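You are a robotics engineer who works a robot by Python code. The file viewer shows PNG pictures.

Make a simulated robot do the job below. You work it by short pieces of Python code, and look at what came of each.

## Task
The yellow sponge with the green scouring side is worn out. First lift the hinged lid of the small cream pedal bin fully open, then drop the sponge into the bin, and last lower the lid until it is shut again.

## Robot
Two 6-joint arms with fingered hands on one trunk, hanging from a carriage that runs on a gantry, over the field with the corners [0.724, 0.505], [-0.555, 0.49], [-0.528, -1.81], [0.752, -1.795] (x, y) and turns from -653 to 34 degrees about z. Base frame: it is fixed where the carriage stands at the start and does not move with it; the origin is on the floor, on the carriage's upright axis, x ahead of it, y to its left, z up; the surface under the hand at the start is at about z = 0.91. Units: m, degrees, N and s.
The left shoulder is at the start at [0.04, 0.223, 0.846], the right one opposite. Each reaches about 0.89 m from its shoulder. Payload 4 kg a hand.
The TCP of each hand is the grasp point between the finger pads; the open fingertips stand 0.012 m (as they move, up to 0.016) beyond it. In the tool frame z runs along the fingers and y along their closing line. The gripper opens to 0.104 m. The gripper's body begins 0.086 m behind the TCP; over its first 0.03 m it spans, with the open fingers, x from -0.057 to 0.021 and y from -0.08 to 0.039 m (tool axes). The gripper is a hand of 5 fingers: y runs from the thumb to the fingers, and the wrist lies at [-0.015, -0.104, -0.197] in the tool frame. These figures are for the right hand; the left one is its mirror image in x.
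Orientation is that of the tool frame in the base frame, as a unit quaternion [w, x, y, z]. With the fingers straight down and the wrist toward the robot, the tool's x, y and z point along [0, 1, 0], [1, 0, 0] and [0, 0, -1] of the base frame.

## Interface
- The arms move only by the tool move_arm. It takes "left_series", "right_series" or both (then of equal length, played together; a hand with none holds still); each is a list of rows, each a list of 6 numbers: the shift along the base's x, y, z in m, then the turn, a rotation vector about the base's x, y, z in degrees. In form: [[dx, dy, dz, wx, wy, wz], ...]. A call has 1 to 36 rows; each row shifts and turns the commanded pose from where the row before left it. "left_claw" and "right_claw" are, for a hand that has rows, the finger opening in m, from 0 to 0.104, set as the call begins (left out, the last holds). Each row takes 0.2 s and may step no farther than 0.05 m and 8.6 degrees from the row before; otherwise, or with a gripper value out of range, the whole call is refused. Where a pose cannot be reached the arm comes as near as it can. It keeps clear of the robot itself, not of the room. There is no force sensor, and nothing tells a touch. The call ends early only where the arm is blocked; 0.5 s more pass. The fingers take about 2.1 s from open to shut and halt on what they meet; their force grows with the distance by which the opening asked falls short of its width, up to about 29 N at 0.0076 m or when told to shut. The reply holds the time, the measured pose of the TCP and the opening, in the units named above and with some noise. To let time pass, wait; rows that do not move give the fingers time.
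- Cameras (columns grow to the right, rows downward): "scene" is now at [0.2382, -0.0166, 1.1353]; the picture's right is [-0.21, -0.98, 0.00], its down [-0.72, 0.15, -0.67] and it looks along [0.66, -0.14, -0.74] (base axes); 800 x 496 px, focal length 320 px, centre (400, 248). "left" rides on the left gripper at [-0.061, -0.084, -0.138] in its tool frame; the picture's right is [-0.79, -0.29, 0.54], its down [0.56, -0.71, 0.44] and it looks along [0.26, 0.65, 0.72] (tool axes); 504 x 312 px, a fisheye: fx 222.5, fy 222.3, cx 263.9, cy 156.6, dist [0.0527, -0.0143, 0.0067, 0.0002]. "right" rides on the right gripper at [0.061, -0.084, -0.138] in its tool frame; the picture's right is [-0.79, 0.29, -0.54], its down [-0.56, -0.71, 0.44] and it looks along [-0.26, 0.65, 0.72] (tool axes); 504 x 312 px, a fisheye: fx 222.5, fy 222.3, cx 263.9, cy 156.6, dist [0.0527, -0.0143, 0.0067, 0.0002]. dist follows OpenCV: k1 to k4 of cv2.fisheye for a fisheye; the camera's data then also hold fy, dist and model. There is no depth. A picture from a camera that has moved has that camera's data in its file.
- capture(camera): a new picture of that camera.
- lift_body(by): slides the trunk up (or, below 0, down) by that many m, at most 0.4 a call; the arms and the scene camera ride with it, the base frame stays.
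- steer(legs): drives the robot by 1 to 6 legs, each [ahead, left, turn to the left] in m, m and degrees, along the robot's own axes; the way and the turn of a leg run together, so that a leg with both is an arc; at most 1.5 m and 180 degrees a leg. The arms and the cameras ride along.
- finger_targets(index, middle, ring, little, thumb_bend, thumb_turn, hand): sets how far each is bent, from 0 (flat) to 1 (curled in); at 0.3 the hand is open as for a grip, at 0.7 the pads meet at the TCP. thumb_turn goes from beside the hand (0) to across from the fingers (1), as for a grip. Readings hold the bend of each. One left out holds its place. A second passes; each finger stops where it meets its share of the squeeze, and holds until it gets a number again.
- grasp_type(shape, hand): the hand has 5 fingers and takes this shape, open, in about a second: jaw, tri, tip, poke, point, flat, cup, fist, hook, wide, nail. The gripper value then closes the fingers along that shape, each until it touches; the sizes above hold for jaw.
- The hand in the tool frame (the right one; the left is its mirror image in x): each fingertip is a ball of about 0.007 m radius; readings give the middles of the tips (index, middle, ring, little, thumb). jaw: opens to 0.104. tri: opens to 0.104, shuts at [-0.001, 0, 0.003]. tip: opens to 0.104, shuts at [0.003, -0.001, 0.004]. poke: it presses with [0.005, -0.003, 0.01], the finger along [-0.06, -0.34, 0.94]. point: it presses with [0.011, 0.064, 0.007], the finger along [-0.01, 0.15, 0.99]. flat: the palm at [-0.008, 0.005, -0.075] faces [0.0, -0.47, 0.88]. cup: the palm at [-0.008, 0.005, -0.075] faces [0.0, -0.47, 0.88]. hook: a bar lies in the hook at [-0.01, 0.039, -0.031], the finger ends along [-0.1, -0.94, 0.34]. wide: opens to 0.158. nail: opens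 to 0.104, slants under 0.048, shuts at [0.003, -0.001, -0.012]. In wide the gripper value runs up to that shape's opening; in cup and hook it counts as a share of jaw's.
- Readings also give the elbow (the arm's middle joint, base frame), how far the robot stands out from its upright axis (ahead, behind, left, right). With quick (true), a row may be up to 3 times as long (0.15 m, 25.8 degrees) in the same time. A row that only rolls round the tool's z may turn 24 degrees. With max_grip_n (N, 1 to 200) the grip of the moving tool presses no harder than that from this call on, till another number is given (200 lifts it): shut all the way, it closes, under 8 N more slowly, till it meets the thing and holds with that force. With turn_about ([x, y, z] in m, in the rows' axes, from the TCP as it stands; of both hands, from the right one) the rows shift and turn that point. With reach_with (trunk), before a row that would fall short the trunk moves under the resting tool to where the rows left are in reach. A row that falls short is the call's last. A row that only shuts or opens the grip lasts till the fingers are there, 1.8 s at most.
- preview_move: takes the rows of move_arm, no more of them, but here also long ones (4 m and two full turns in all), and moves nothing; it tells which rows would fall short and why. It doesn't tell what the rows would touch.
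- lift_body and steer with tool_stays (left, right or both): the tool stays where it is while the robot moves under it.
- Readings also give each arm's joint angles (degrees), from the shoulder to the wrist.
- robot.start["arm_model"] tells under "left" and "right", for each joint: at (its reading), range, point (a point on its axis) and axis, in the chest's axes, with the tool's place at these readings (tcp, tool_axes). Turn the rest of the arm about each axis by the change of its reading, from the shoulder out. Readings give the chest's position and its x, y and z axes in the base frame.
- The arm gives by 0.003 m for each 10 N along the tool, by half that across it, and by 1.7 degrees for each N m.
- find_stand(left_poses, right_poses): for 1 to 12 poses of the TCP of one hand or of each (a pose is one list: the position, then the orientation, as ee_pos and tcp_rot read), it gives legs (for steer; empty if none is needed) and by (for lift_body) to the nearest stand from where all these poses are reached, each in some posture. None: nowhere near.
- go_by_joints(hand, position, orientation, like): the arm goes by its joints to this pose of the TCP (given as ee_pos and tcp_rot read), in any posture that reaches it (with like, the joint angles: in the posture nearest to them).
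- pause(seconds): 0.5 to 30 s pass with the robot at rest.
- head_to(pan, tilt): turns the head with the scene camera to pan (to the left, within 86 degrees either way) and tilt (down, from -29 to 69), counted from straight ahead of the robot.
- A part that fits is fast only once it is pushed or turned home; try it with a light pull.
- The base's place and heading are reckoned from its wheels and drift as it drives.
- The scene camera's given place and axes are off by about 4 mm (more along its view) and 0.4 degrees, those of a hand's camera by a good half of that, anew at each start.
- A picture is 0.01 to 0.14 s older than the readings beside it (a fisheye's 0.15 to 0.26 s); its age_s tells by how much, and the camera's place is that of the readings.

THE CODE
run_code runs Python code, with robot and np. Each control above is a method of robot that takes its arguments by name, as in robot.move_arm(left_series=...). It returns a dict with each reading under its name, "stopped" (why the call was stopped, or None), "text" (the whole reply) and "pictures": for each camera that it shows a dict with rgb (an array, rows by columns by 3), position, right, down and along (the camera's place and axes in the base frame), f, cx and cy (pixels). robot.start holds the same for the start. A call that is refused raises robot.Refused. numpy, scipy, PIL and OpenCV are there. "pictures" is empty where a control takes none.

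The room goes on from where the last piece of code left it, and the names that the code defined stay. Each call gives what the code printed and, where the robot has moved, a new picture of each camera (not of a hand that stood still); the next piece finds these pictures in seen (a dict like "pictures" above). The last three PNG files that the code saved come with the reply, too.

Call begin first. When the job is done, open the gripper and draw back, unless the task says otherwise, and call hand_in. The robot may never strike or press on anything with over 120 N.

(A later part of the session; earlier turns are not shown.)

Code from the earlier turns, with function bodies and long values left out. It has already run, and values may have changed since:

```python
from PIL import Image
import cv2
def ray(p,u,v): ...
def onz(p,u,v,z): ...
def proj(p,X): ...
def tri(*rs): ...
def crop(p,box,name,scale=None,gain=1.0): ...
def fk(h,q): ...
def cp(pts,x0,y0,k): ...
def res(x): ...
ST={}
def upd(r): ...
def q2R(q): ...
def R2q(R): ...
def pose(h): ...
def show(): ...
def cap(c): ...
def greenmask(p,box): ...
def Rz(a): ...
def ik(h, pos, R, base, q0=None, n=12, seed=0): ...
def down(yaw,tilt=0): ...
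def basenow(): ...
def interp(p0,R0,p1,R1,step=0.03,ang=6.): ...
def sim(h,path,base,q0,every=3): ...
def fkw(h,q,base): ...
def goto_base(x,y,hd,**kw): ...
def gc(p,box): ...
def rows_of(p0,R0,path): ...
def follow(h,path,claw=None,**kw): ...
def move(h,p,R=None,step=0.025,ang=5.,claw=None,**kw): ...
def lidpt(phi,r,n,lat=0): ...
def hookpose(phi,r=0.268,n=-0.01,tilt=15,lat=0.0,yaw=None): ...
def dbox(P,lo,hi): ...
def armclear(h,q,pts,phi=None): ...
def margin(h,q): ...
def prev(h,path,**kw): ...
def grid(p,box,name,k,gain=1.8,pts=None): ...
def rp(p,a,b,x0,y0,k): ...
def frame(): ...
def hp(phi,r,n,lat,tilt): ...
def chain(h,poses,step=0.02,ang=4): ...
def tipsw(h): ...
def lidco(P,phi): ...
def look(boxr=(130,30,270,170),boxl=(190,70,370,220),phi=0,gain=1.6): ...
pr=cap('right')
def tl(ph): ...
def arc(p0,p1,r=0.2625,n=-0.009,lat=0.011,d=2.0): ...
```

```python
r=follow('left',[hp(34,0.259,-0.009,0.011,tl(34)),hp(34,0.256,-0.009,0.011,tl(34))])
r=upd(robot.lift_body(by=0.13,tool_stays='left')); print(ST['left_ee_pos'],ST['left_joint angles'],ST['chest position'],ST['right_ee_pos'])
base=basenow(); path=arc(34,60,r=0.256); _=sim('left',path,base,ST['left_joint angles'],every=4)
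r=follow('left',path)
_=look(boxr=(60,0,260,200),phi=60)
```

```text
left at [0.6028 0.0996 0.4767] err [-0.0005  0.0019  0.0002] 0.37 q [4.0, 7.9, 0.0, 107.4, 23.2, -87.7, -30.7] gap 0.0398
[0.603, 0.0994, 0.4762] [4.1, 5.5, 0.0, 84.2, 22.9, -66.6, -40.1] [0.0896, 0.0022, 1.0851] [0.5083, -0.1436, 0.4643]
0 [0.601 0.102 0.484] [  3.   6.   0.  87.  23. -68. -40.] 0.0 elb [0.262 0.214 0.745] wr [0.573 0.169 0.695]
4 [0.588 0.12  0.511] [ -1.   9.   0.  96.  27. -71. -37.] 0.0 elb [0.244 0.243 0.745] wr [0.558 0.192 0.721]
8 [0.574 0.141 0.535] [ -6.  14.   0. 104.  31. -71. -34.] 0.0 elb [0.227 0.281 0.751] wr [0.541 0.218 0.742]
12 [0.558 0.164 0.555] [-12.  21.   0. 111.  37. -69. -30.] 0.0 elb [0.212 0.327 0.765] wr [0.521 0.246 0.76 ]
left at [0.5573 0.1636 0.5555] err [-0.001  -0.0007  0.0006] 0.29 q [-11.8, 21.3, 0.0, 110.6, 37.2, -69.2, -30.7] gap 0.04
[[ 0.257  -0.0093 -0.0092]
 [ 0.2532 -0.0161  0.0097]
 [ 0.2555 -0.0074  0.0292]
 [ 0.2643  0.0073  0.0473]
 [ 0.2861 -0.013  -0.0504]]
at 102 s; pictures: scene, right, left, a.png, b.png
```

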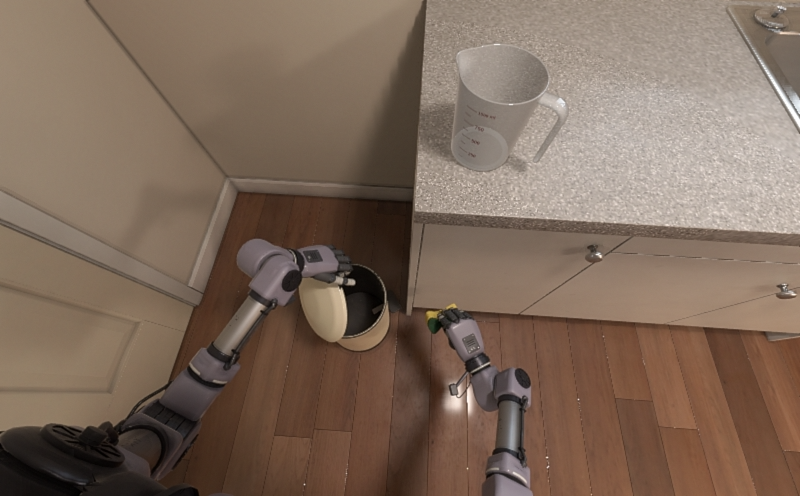

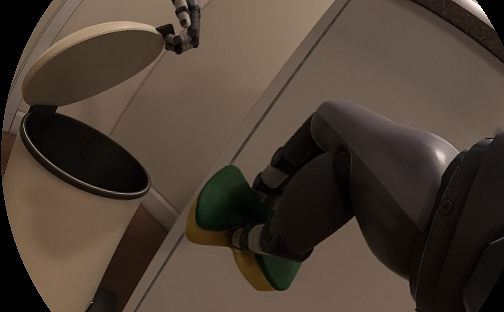

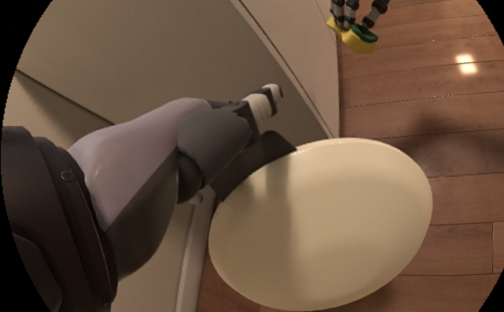

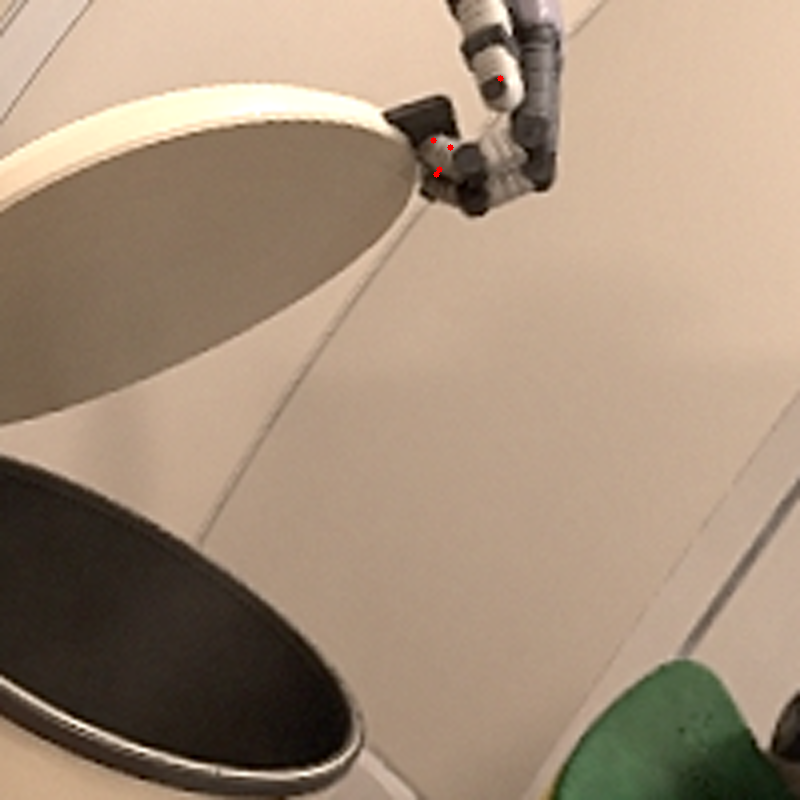

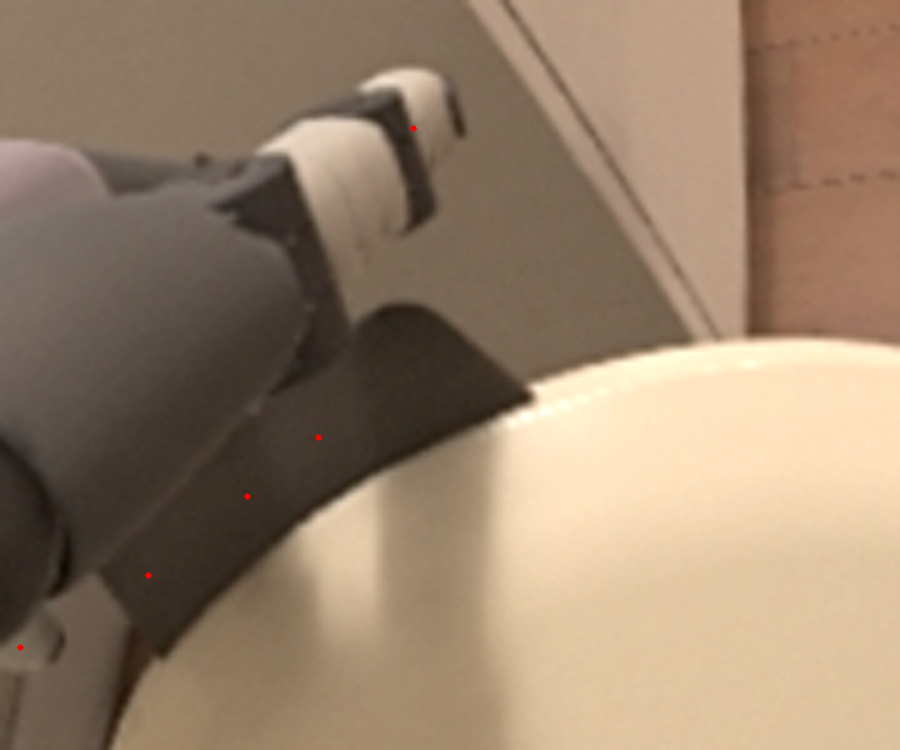

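```python
base=list(basenow()); base[3]+=0.12
path=arc(60,112,r=0.256); _=sim('left',path,base,ST['left_joint angles'],every=4)
r=upd(robot.lift_body(by=0.12,tool_stays='left')); print(ST['left_ee_pos'],ST['left_joint angles'],ST['chest position'],ST['right_ee_pos'])
prev('left',path)
r=follow('left',arc(60,78,r=0.257))
_=look(boxr=(20,0,220,200),phi=78)
```

```text
0 [0.554 0.171 0.559] [ -8.  15.   0.  88.  39. -55. -46.] 0.0 elb [0.217 0.29  0.872] wr [0.516 0.253 0.764]
4 [0.536 0.197 0.574] [-14.  21.   0.  94.  44. -52. -45.] 0.0 elb [0.197 0.329 0.886] wr [0.495 0.284 0.776]
8 [0.518 0.225 0.584] [-21.  26.   0.  98.  50. -48. -44.] 0.0 elb [0.182 0.37  0.906] wr [0.473 0.317 0.783]
12 [0.498 0.254 0.589] [-27.  33.   0. 100.  58. -42. -46.] 0.0 elb [0.171 0.408 0.932] wr [0.451 0.35  0.786]
16 [0.478 0.283 0.59 ] [-32.  38.   0. 101.  67. -35. -50.] 0.0 elb [0.166 0.44  0.961] wr [0.428 0.384 0.783]
20 [0.459 0.312 0.585] [-37.  44.   0.  99.  81. -29. -60.] 0.0 elb [0.168 0.464 0.987] wr [0.406 0.417 0.775]
24 [0.44  0.34  0.576] [-39.  47.   0.  94. 101. -26. -78.] 0.0 elb [0.174 0.479 1.006] wr [0.384 0.45  0.762]
25 [0.435 0.347 0.573] [-40.  48.   0.  92. 106. -26. -83.] 0.0 elb [0.176 0.481 1.008] wr [0.378 0.458 0.758]
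[0.5583, 0.1637, 0.5554] [-6.6, 14.2, 0.0, 85.5, 37.9, -54.7, -46.9] [0.0881, 0.0025, 1.2076] [0.5098, -0.1439, 0.5838]
every row is in reach
left fingertips at the last pose, as now bent (base frame): [[0.445, 0.317, 0.592], [0.463, 0.324, 0.586], [0.475, 0.34, 0.592], [0.485, 0.36, 0.605], [0.419, 0.283, 0.618]]
left at [0.5172 0.223  0.5843] err [-0.0005 -0.0016 -0.0008] 0.21 q [-20.5, 26.4, 0.0, 97.9, 50.2, -47.9, -44.5] gap 0.0401
[[ 0.2566 -0.0109 -0.0091]
 [ 0.2514 -0.0165  0.0098]
 [ 0.2559 -0.0084  0.0292]
 [ 0.2682  0.0038  0.0473]
 [ 0.2837 -0.022  -0.0503]]
at 106 s; pictures: scene, right, left, a.png, b.png
```

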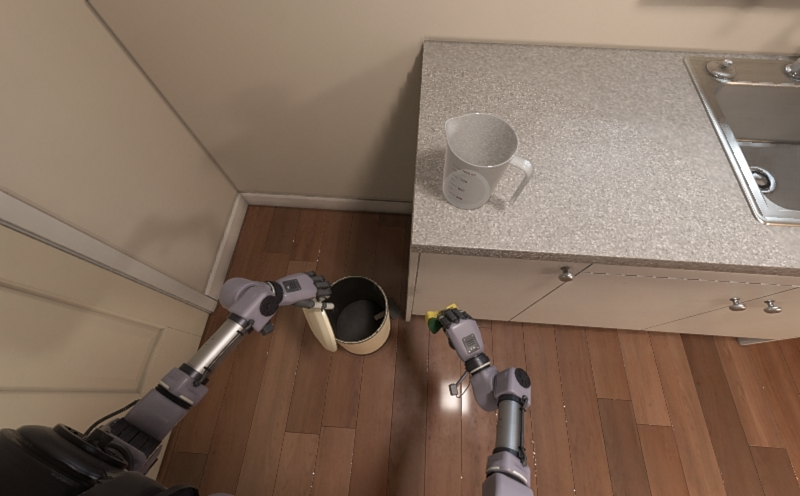

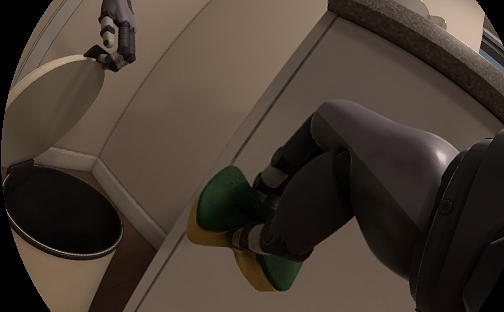

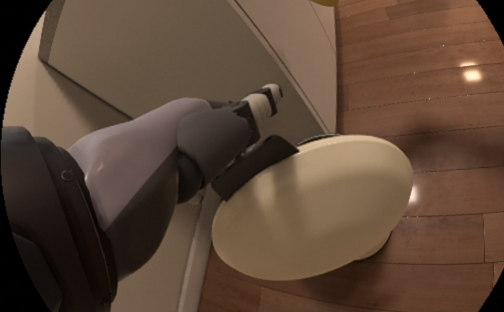

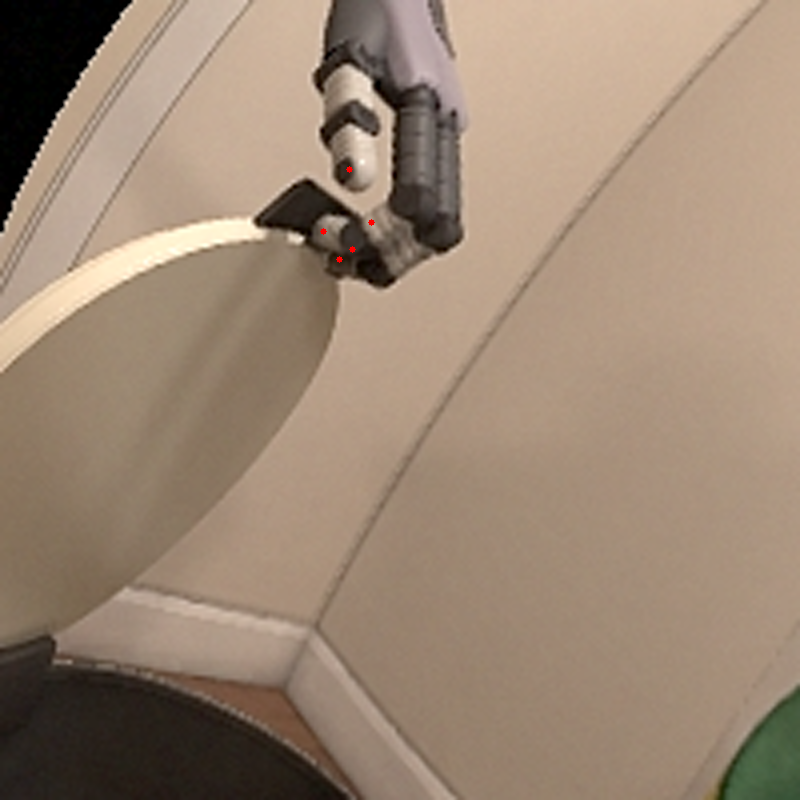

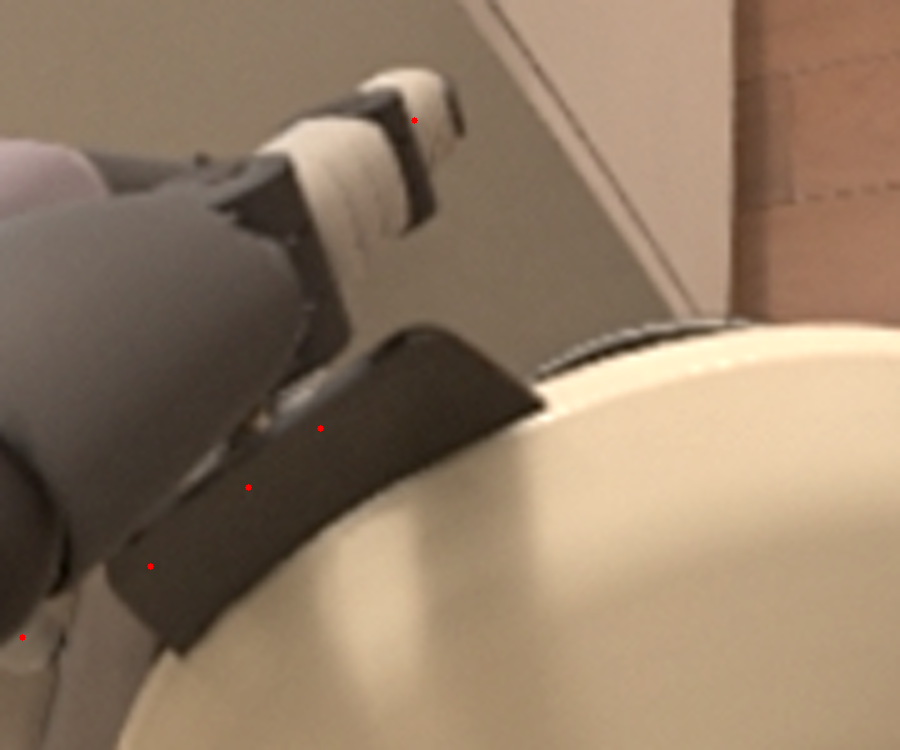

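```python
for kw in [dict(thumb_bend=0.3),dict(thumb_turn=0.35),dict(thumb_turn=0.55)]:
    r=upd(robot.finger_targets(hand='left',**kw)); print(kw,ST['left_bend'],ST['left_fingertips'][0],ST['left_fingertips'][4],lidco(tipsw('left')[4],78))
_=look(boxr=(20,0,220,200),boxl=(190,20,430,270),phi=78)
```

```text
{'thumb_bend': 0.3} [0.6, 0.53, 0.58, 0.67, 0.32, 0.13] [-0.0088, 0.0332, -0.0161] [-0.0993, -0.0145, -0.0534] [[ 0.2841  0.0428 -0.0996]]
{'thumb_turn': 0.35} [0.6, 0.53, 0.58, 0.67, 0.34, 0.34] [-0.0088, 0.0332, -0.0161] [-0.0873, -0.0494, -0.036] [[ 0.2604  0.0739 -0.0875]]
{'thumb_turn': 0.55} [0.6, 0.53, 0.58, 0.67, 0.3, 0.54] [-0.0088, 0.0332, -0.0161] [-0.065, -0.057, -0.0166] [[ 0.24    0.0778 -0.0652]]
[[ 0.2566 -0.0108 -0.0089]
 [ 0.2513 -0.0164  0.0101]
 [ 0.2558 -0.0084  0.0294]
 [ 0.268   0.0038  0.0475]
 [ 0.24    0.0778 -0.0652]]
at 109 s; pictures: scene, left, a.png, b.png
```

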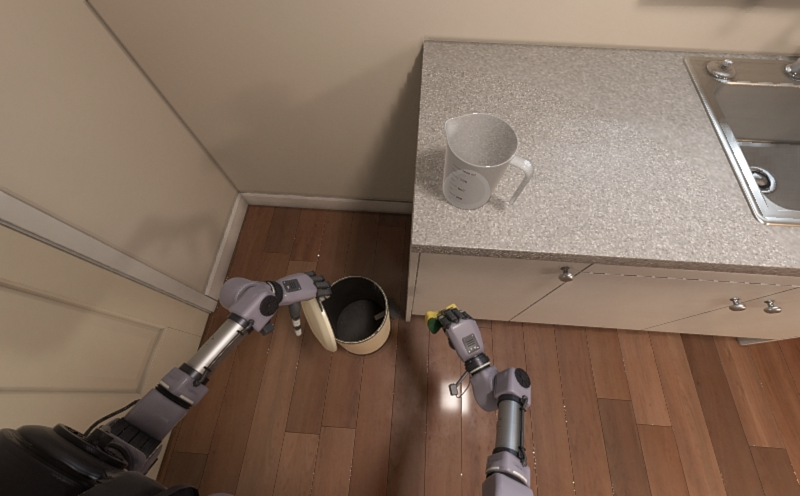

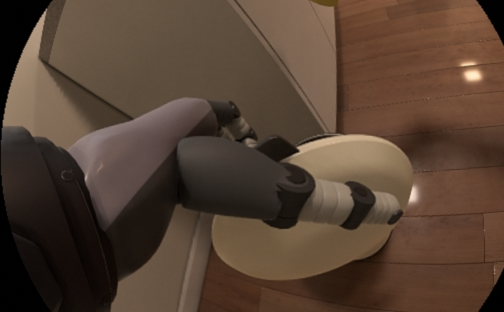

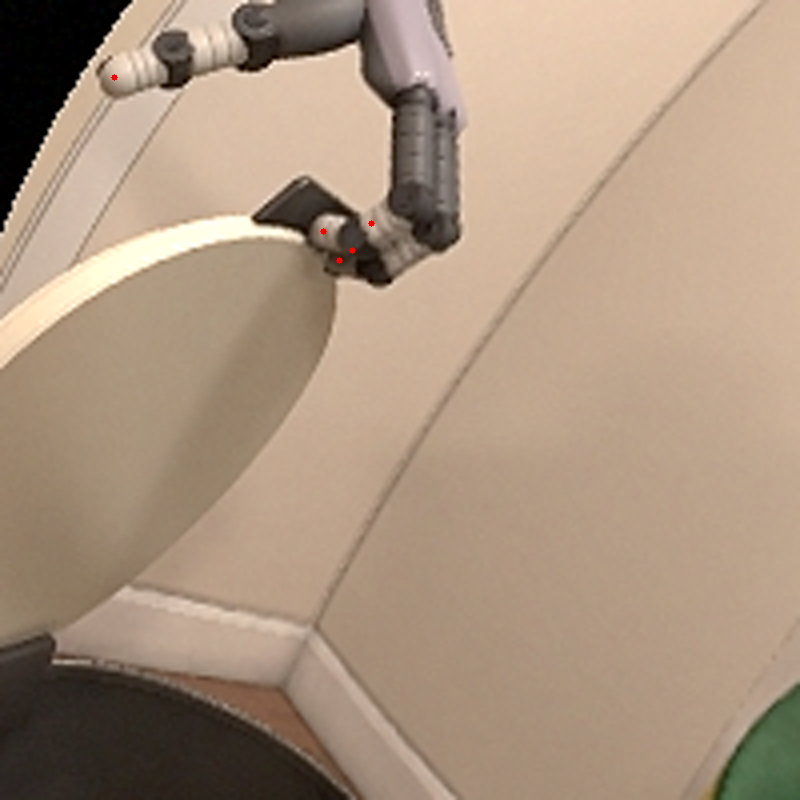

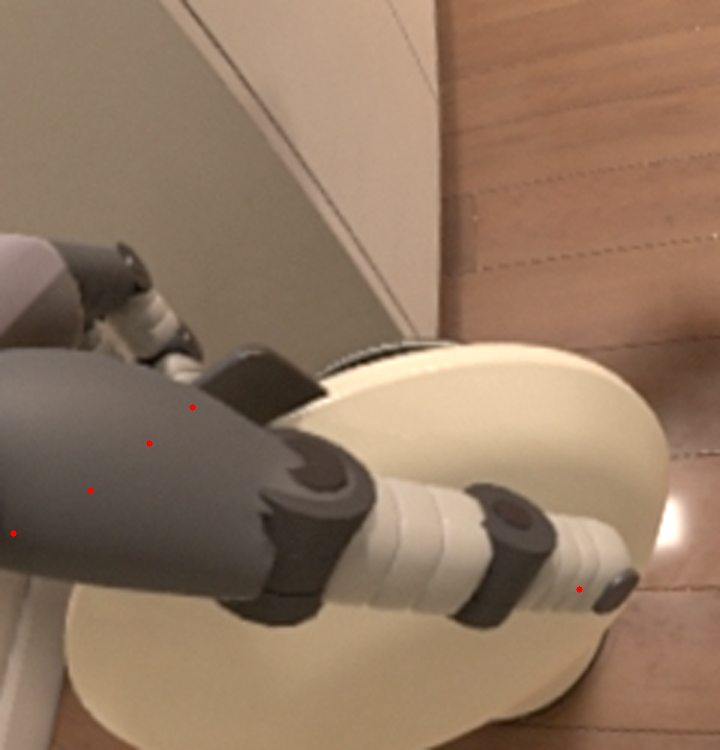

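```python
for kw in [dict(thumb_turn=0.98),dict(thumb_bend=0.5),dict(thumb_bend=0.58)]:
    r=upd(robot.finger_targets(hand='left',**kw)); print(kw,ST['left_bend'],ST['left_fingertips'][0],ST['left_fingertips'][4],lidco(tipsw('left')[4],78))
pr=cap('right'); Image.fromarray(grid(pr,(0,0,200,200),None,4,1.6,tipsw('left'))).save('c.png')
r=follow('left',arc(78,88,r=0.257,d=1.0))
_=look(boxr=(0,0,200,200),boxl=(150,90,430,310),phi=88)
```

```text
{'thumb_turn': 0.98} [0.6, 0.53, 0.58, 0.67, 0.3, 0.92] [-0.0088, 0.0332, -0.0161] [-0.0077, -0.0594, 0.0016] [[ 0.2218  0.0768 -0.0079]]
{'thumb_bend': 0.5} [0.6, 0.53, 0.58, 0.67, 0.5, 0.98] [-0.0088, 0.0332, -0.0161] [-0.0038, -0.0346, 0.0033] [[ 0.2248  0.0521 -0.0039]]
{'thumb_bend': 0.58} [0.6, 0.53, 0.58, 0.67, 0.55, 0.99] [-0.0088, 0.0332, -0.0161] [-0.0033, -0.0257, 0.0032] [[ 0.2265  0.0434 -0.0034]]
left at [0.4925 0.2611 0.5923] err [-0.0007  0.0003  0.0013] 0.33 q [-27.9, 34.5, 0.0, 100.3, 60.4, -40.5, -46.6] gap 0.0469
[[ 0.2584 -0.0091 -0.0082]
 [ 0.2522 -0.0139  0.0107]
 [ 0.2577 -0.0066  0.0301]
 [ 0.2714  0.0036  0.0483]
 [ 0.2362  0.0488 -0.0027]]
at 115 s; pictures: scene, left, c.png, a.png, b.png
```

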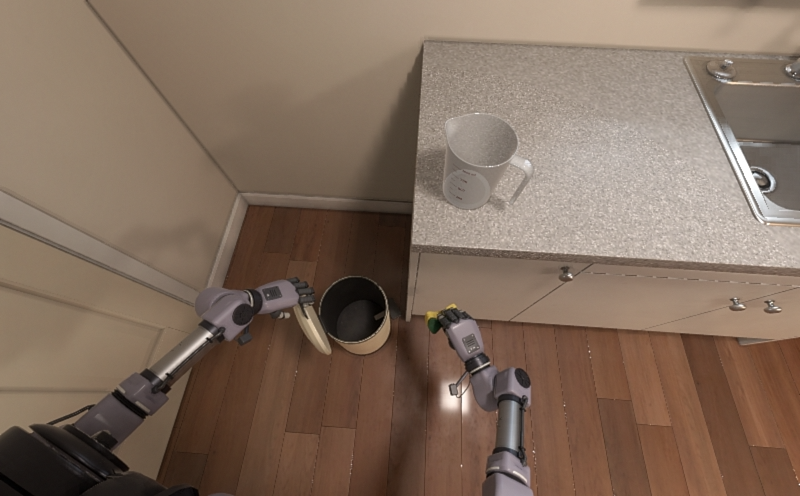

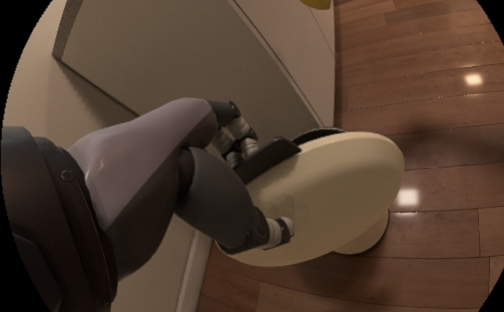

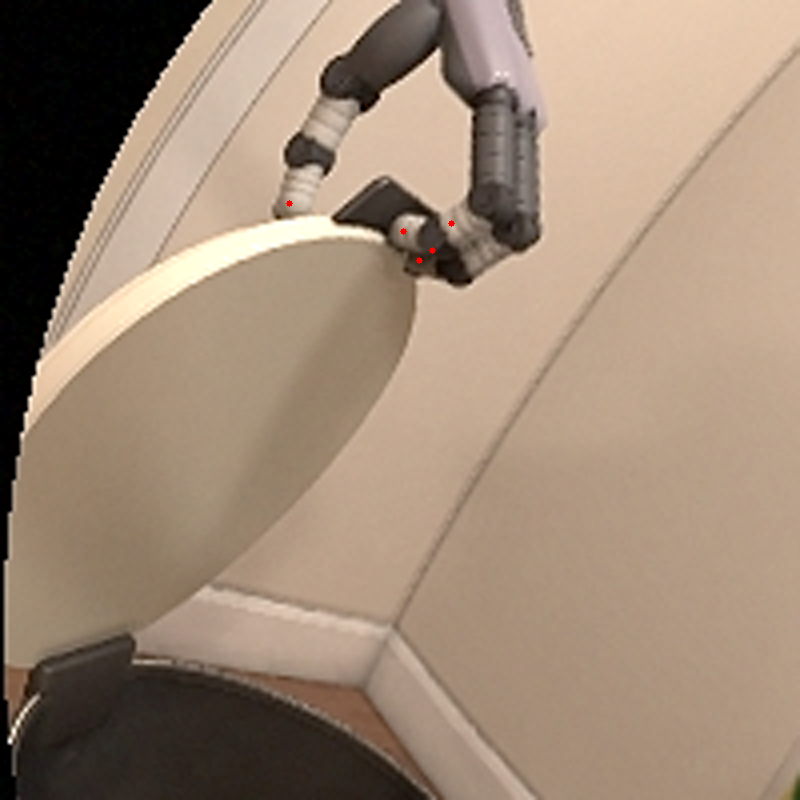

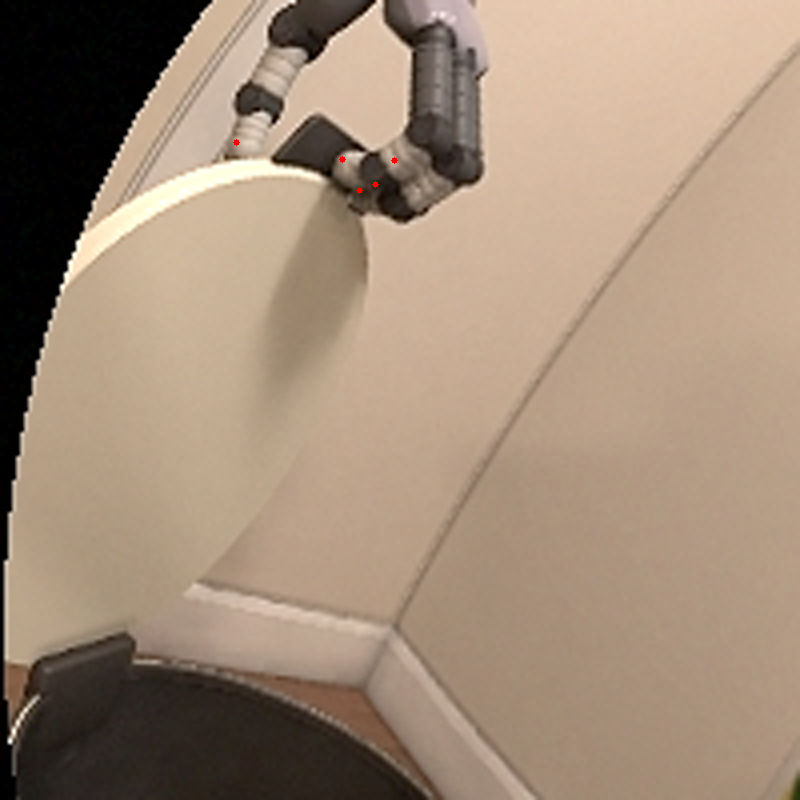

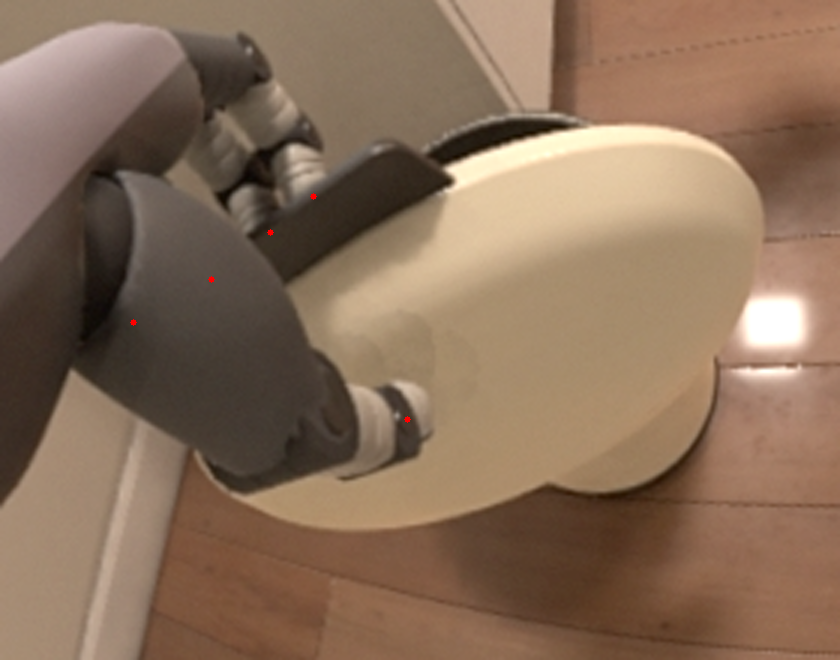

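```python
def gray(p): return cv2.GaussianBlur(cv2.cvtColor(p['rgb'],cv2.COLOR_RGB2GRAY).astype(np.float32),(0,0),1.0)
def shift(p0,p1,box):
    a=gray(p0)[box[1]:box[3],box[0]:box[2]]; b=gray(p1)[box[1]:box[3],box[0]:box[2]]
    W=np.eye(2,3,dtype=np.float32)
    try: cc,W=cv2.findTransformECC(a,b,W,cv2.MOTION_TRANSLATION,(3,100,1e-6),None,1)
    except Exception as e: return np.array([9,9.])
    return W[:,2].copy()
REF=cap('right'); BOX=(40,215,130,275)
PH=88; log=[]
def stepto(ph):
    global PH
    r=follow('left',arc(PH,ph,r=0.257,d=1.0)); PH=ph
    upd(robot.pause(seconds=0.5))
    pr=cap('right'); pl=cap('left'); sh=shift(REF,pr,BOX)-shift(REF,pr,(340,20,480,100))
    print(ph,'bin shift px',sh.round(2),ST['left_bend'],ST['left_fingertips'][0],ST['left_fingertips'][2],ST['left_fingertips'][4]); log.append((ph,pr,pl)); return np.linalg.norm(sh)
for ph in [90,92,94,96]:
    if stepto(ph)>0.5: break
Image.fromarray(np.hstack([grid(l[2],(200,110,340,260),None,2,1.3) for l in log])).save('c.png')
_=look(boxr=(0,0,200,200),boxl=(150,90,430,310),phi=PH)
```

```text
left at [0.4889 0.2705 0.5902] err [ 0.0006  0.0023 -0.001 ] 0.19 q [-29.2, 35.9, 0.0, 100.0, 63.1, -38.4, -48.4] gap 0.0469
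90 bin shift px [ 0.01 -0.18] [0.6, 0.53, 0.58, 0.67, 0.55, 0.99] [-0.0088, 0.0332, -0.0161] [0.0295, 0.0307, -0.0157] [-0.0033, -0.0257, 0.0032]
left at [0.4834 0.2742 0.5908] err [ 0.0001 -0.0013 -0.0003] 0.58 q [-30.8, 36.6, 0.0, 100.5, 63.6, -36.4, -48.3] gap 0.0469
92 bin shift px [ 0.05 -0.14] [0.6, 0.53, 0.58, 0.67, 0.55, 0.99] [-0.0088, 0.0332, -0.0161] [0.0295, 0.0307, -0.0157] [-0.0033, -0.0257, 0.0032]
left at [0.4781 0.284  0.5908] err [-0.0003  0.0012  0.    ] 0.42 q [-32.5, 38.9, 0.0, 100.3, 68.8, -34.5, -51.4] gap 0.0469
94 bin shift px [-0.01 -0.22] [0.6, 0.53, 0.58, 0.67, 0.55, 0.99] [-0.0088, 0.0332, -0.0161] [0.0295, 0.0307, -0.0157] [-0.0033, -0.0257, 0.0032]
left at [0.476  0.2878 0.5914] err [ 0.0026 -0.0024  0.0013] 0.33 q [-33.3, 39.9, 0.0, 100.2, 70.4, -33.5, -52.5] gap 0.048
96 bin shift px [-0.4  -0.51] [0.58, 0.53, 0.55, 0.67, 0.55, 0.99] [-0.0082, 0.0339, -0.0161] [0.0283, 0.0331, -0.0157] [-0.0033, -0.0257, 0.0032]
[[ 0.2581 -0.0137 -0.0066]
 [ 0.2515 -0.0172  0.0117]
 [ 0.2576 -0.0131  0.03  ]
 [ 0.2726 -0.002   0.0493]
 [ 0.2422  0.0469 -0.0014]]
at 120 s; pictures: scene, left, c.png, a.png, b.png
```

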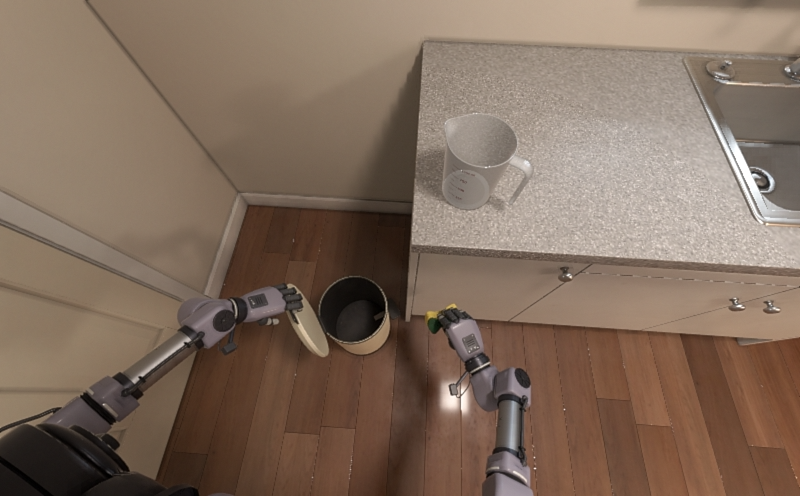

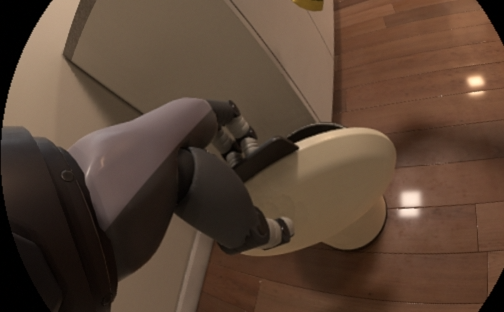

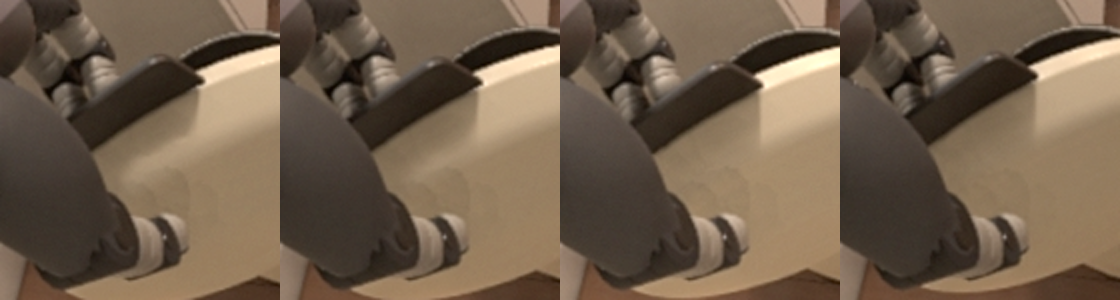

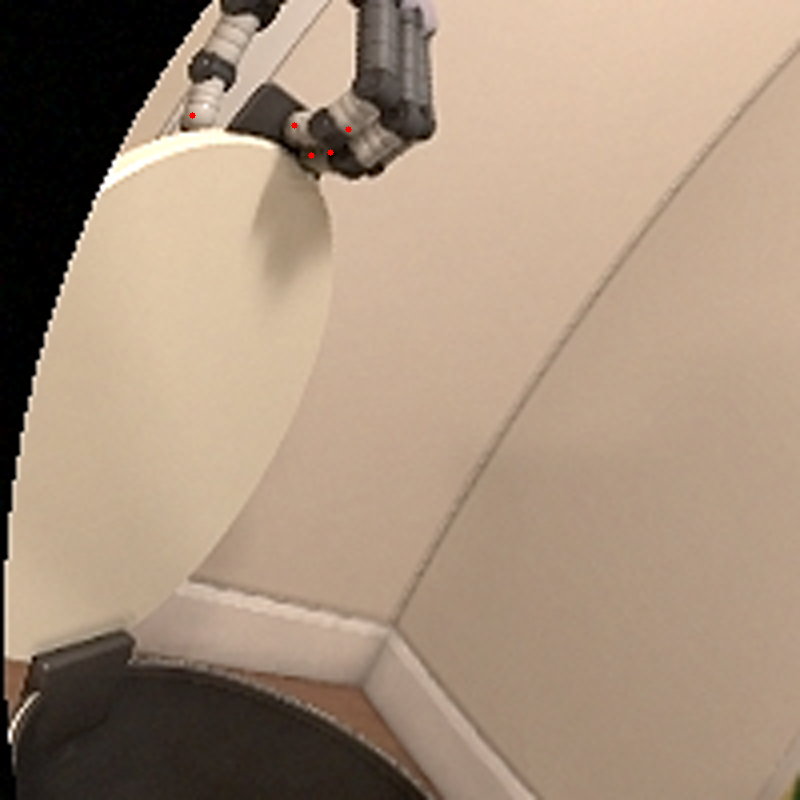

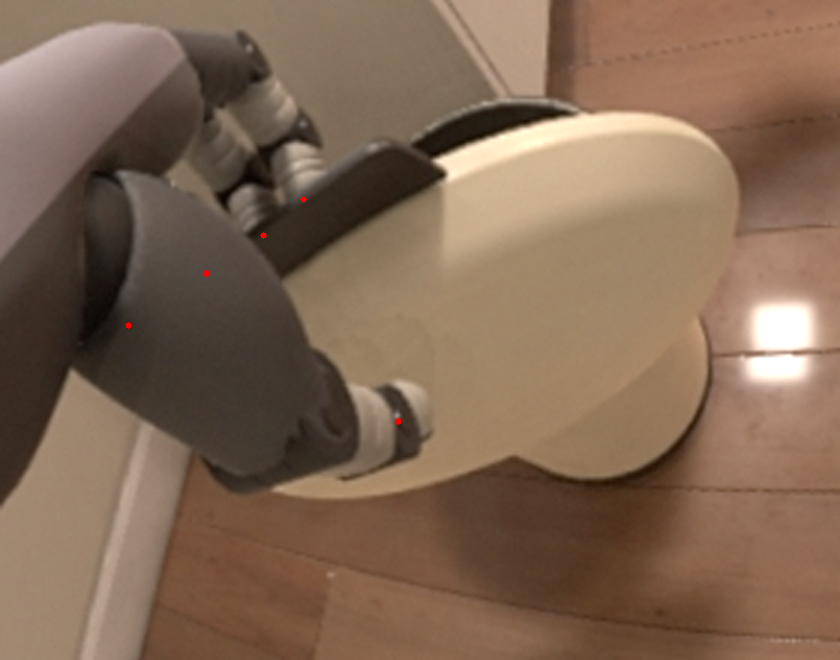

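```python
A0=cap('right')
stepto(94.3); A1=cap('right')
stepto(92.5); upd(robot.pause(seconds=3)); A2=cap('right')
LB=(28,28,60,60)
print('lid shift',shift(A0,A1,(26,34,56,56)),shift(A0,A2,(26,34,56,56)))
Image.fromarray(np.hstack([grid(p,(20,0,120,100),None,4,1.3) for p in (A0,A1,A2)])).save('c.png')
_=look(boxr=(0,0,200,200),boxl=(150,90,430,310),phi=95)
```

```text
left at [0.4763 0.2858 0.59  ] err [-0.0013  0.0019 -0.0007] 0.37 q [-32.9, 38.7, 0.0, 100.3, 67.7, -34.0, -50.9] gap 0.0474
94.3 bin shift px [-0.11 -0.21] [0.59, 0.53, 0.57, 0.67, 0.55, 0.99] [-0.0089, 0.0324, -0.0155] [0.0288, 0.0309, -0.0151] [-0.0033, -0.0257, 0.0032]
left at [0.4788 0.2775 0.5903] err [-0.0033  0.0002 -0.0008] 0.47 q [-31.4, 37.6, 0.0, 100.4, 66.1, -36.3, -49.9] gap 0.0471
92.5 bin shift px [ 0.05 -0.12] [0.59, 0.53, 0.58, 0.67, 0.55, 0.99] [-0.0089, 0.0324, -0.0155] [0.0289, 0.0311, -0.0159] [-0.0033, -0.0257, 0.0032]
lid shift [-0.265   0.5347] [-0.3423  0.7128]
[[ 0.2553 -0.0179 -0.0104]
 [ 0.2493 -0.023   0.0085]
 [ 0.2556 -0.0169  0.0274]
 [ 0.2702 -0.0078  0.0462]
 [ 0.2397  0.0411 -0.0045]]
at 125 s; pictures: scene, left, c.png, a.png, b.png
```

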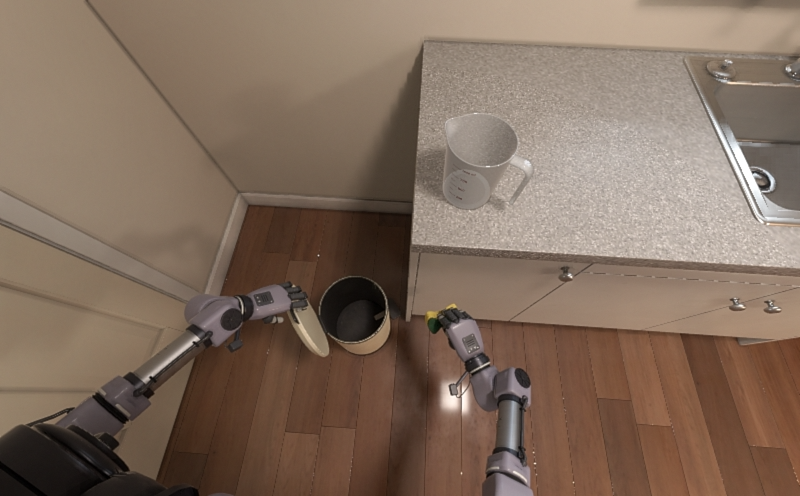

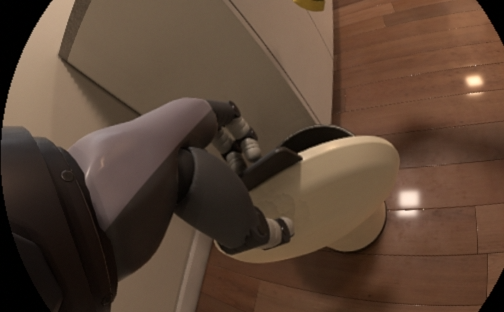

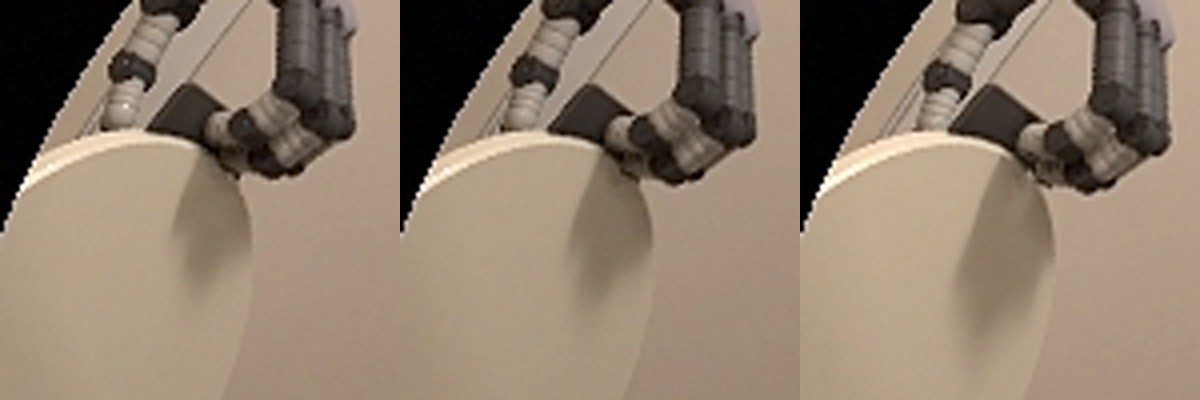

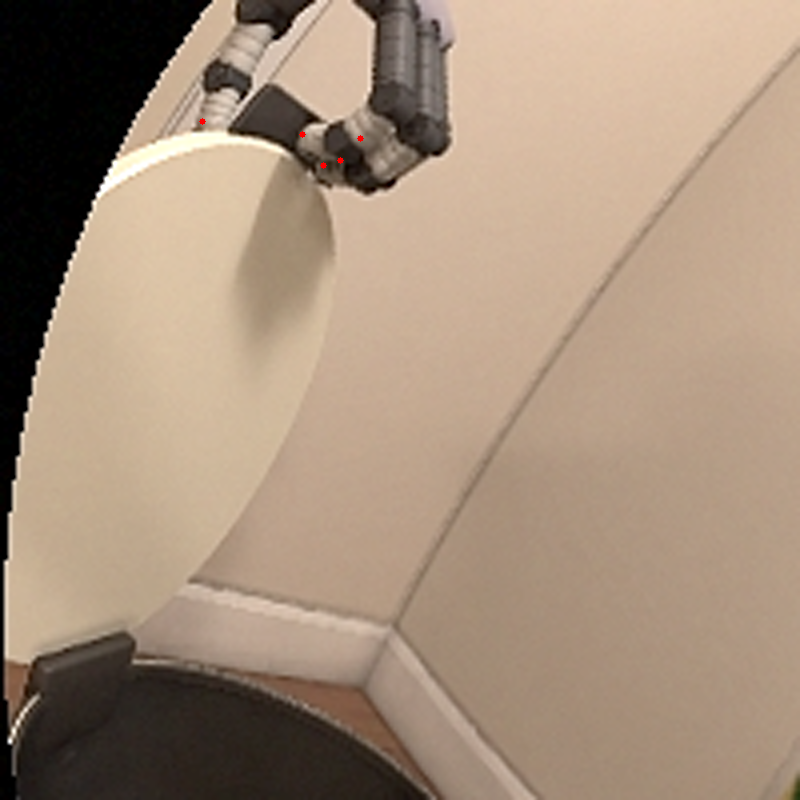

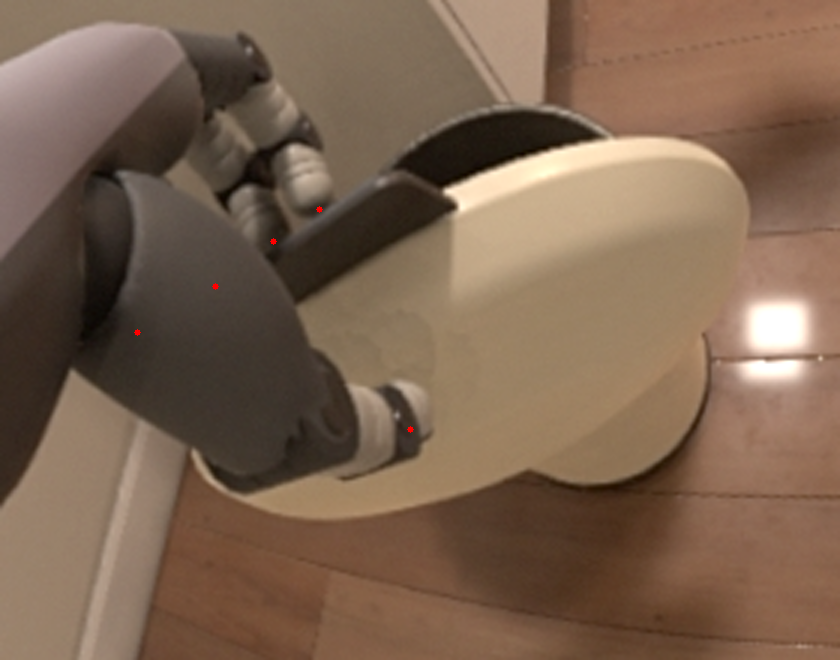

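```python
r=upd(robot.finger_targets(hand='left',thumb_bend=0.45))
path=chain('left',[hp(93,0.29,-0.012,0.011,tl(93)),hp(93,0.37,-0.012,0.011,tl(93))],0.012,3)
prev('left',path); r=follow('left',path)
A3=cap('right'); print('lid shift',shift(A2,A3,(26,34,56,56)))
base=basenow(); Rb=Rz(base[2]); o=np.array([base[0],base[1],base[3]])
pl_=o+Rb@np.array([0.36,0.30,-0.44]); path=interp(*pose('left'),pl_,down(base[2]-15,0)); print(pl_)
_=sim('left',path,base,ST['left_joint angles'],every=2); prev('left',path)
pp=o+Rb@np.array([0.40,-0.27,-0.55]); pathr=interp(*pose('right'),pp,down(base[2]+10,0),0.02,3); print(pp)
_=sim('right',pathr,base,ST['right_joint angles'],every=3); prev('right',pathr)
b2=(0.08,0.16,10,0.98)
for z in [0.5,0.39]:
    for q,e,pts in ik('right',(0.578,0.133,z),down(25,0),b2,q0=[10,0,0,80,0,-60,0]): print(q.round(0),e,pts[3],pts[5],armclear('right',q,pts,95))
```

```text
every row is in reach
left fingertips at the last pose, as now bent (base frame): [[0.492, 0.25, 0.722], [0.51, 0.257, 0.716], [0.522, 0.273, 0.722], [0.532, 0.292, 0.735], [0.456, 0.313, 0.7]]
left at [0.4794 0.2823 0.705 ] err [0.0002 0.0007 0.001 ] 0.29 q [-52.5, 65.1, 0.0, 119.9, 46.5, -17.2, -6.6] gap 0.0613
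lid shift [-0.5477  0.3841]
[0.5308 0.1606 0.7662]
0 [0.49  0.258 0.717] [-48.  59.   0. 123.  40. -26.  -0.] 0.0 elb [0.201 0.513 1.064] wr [0.433 0.353 0.912]
2 [0.51  0.209 0.742] [-34.  42.   0. 129.  32. -49.   2.] 0.0 elb [0.17  0.455 0.977] wr [0.443 0.294 0.938]
4 [0.531 0.161 0.766] [-21.  21.   0. 132.  21. -71.  -0.] 0.0 elb [0.163 0.345 0.896] wr [0.454 0.233 0.963]
every row is in reach
left fingertips at the last pose, as now bent (base frame): [[0.554, 0.134, 0.782], [0.568, 0.147, 0.776], [0.574, 0.166, 0.782], [0.577, 0.187, 0.796], [0.497, 0.181, 0.762]]
[ 0.3724 -0.3884  0.6562]
0 [ 0.503 -0.155  0.588] [   1.   -3.    0.   63.  103.  -49. -120.] 0.0 elb [ 0.089 -0.214  0.863] wr [ 0.319 -0.27   0.644]
3 [ 0.483 -0.19   0.598] [ -7.  -3.   0.  79.  88. -41. -99.] 0.0 elb [ 0.047 -0.2    0.861] wr [ 0.299 -0.286  0.68 ]
6 [ 0.464 -0.225  0.608] [-12.  -3.   0.  90.  69. -38. -79.] 0.0 elb [ 0.021 -0.188  0.864] wr [ 0.283 -0.302  0.715]
9 [ 0.444 -0.26   0.618] [-14.  -4.   0.  97.  50. -38. -59.] 0.0 elb [ 0.006 -0.181  0.866] wr [ 0.272 -0.318  0.748]
12 [ 0.425 -0.295  0.629] [-16.  -3.   0. 102.  34. -40. -42.] 0.0 elb [-0.002 -0.182  0.867] wr [ 0.265 -0.335  0.78 ]
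15 [ 0.405 -0.33   0.639] [-16.  -1.   0. 105.  22. -46. -28.] 0.0 elb [-0.007 -0.191  0.867] wr [ 0.263 -0.352  0.81 ]
18 [ 0.385 -0.365  0.649] [-15.   1.   0. 108.  14. -53. -16.] 0.0 elb [-0.008 -0.208  0.866] wr [ 0.264 -0.371  0.837]
20 [ 0.372 -0.388  0.656] [-14.   4.   0. 108.  10. -58. -10.] 0.0 elb [-0.006 -0.223  0.865] wr [ 0.267 -0.385  0.853]
every row is in reach
right fingertips at the last pose, as now bent (base frame): [[0.375, -0.384, 0.652], [0.371, -0.4, 0.651], [0.371, -0.416, 0.654], [0.366, -0.432, 0.668], [0.34, -0.383, 0.653]]
[  3. -23.   0. 102. -10. -69. -21.] 0.005361375216815258 [0.1801 0.0878 0.6652] [0.4935 0.0685 0.6958] (np.float64(0.06727060253710607), np.float64(0.09368727176957603))
[  2. -18.   0.  82.  -8. -49. -17.] 6.380573295523589e-14 [0.1815 0.0608 0.6545] [0.4896 0.0753 0.5872] (np.float64(0.0750644849021865), np.float64(0.0590807614346662))
at 129 s; pictures: scene, left
```

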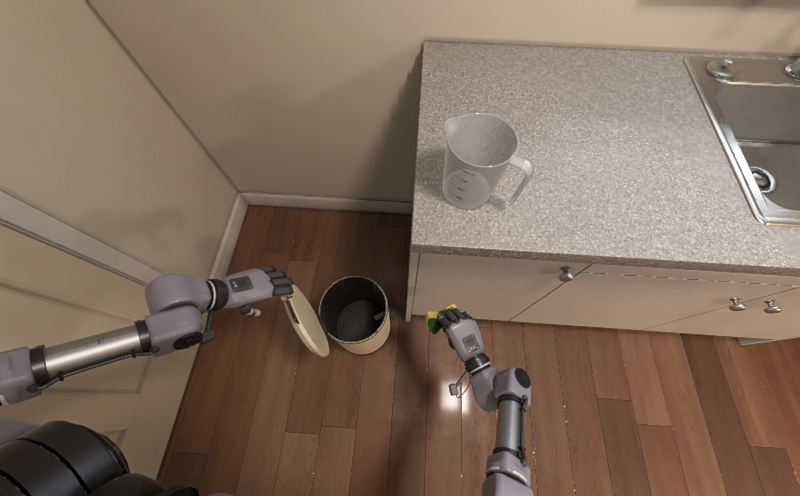

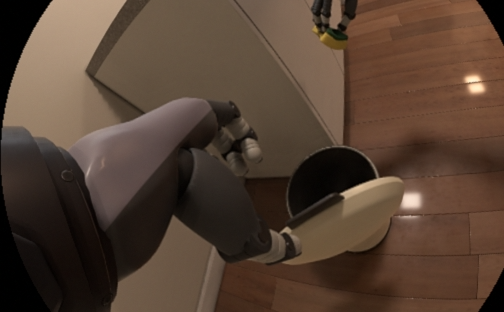

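```python
r=follow('left',path); r=follow('right',pathr)
b2=(0.08,0.18,24,0.98)
for z in [0.55,0.46,0.39]:
    for q,e,pts in ik('right',(0.578,0.133,z),down(32,0),b2,q0=[10,0,0,80,0,-60,0]): print(q.round(0),e,pts[3],pts[5],np.round(armclear('right',q,pts,95),3))
goto_base(0.08,0.18,24)
upd(robot.head_to(pan=-25,tilt=66))
show()
```

```text
left at [0.5326 0.1609 0.7644] err [ 0.0018  0.0003 -0.0018] 0.17 q [-21.0, 20.8, 0.0, 131.1, 20.9, -70.7, -0.9] gap 0.0613
right at [ 0.3736 -0.3912  0.656 ] err [ 0.0012 -0.0028 -0.0002] 0.57 q [-13.8, 4.1, 0.0, 108.2, 10.6, -57.4, -10.1] gap 0.0068
[ -4.  -3.   0. 122.   3. -81.  -9.] 1.1074002739279223e-12 [0.2059 0.011  0.635 ] [0.4973 0.0649 0.7472] [0.062 0.129]
[ -8.  -2.   0. 108.   4. -64.  -9.] 1.926011961875322e-09 [ 0.1882 -0.0017  0.6351] [0.4973 0.0649 0.6572] [0.062 0.102]
[ -7.  -2.   0.  95.   5. -51. -10.] 5.191381050693859e-14 [ 0.1914 -0.0033  0.6349] [0.4973 0.0649 0.5872] [0.062 0.084]
[0.081, 0.1826, 23.5]
clock 139.8
left_ee_pos [0.2913, 0.6001, 0.7644]
left_tcp_rot [0.0, 0.653, 0.757, 0.0]
left_joint angles [-21.1, 21.0, 0.0, 131.2, 21.0, -70.5, -0.7]
left_elbow [-0.1019, 0.4774, 0.8953]
left_finger_gap 0.0613
right_ee_pos [0.5543, 0.0908, 0.6569]
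right_tcp_rot [-0.001, 0.474, 0.88, 0.005]
right_joint angles [-13.9, 4.2, 0.0, 108.2, 10.6, -57.4, -10.2]
right_elbow [0.1671, -0.0552, 0.8668]
right_finger_gap 0.0068
robot x, y, heading [0.081, 0.1826, 23.6]
chest position [0.079, 0.1807, 1.2082]
trunk travel left (down, up) [-0.54, 0.26]
stands out [0.445, 0.116, 0.413, 0.344]
at 140 s; pictures: scene, right, left
```

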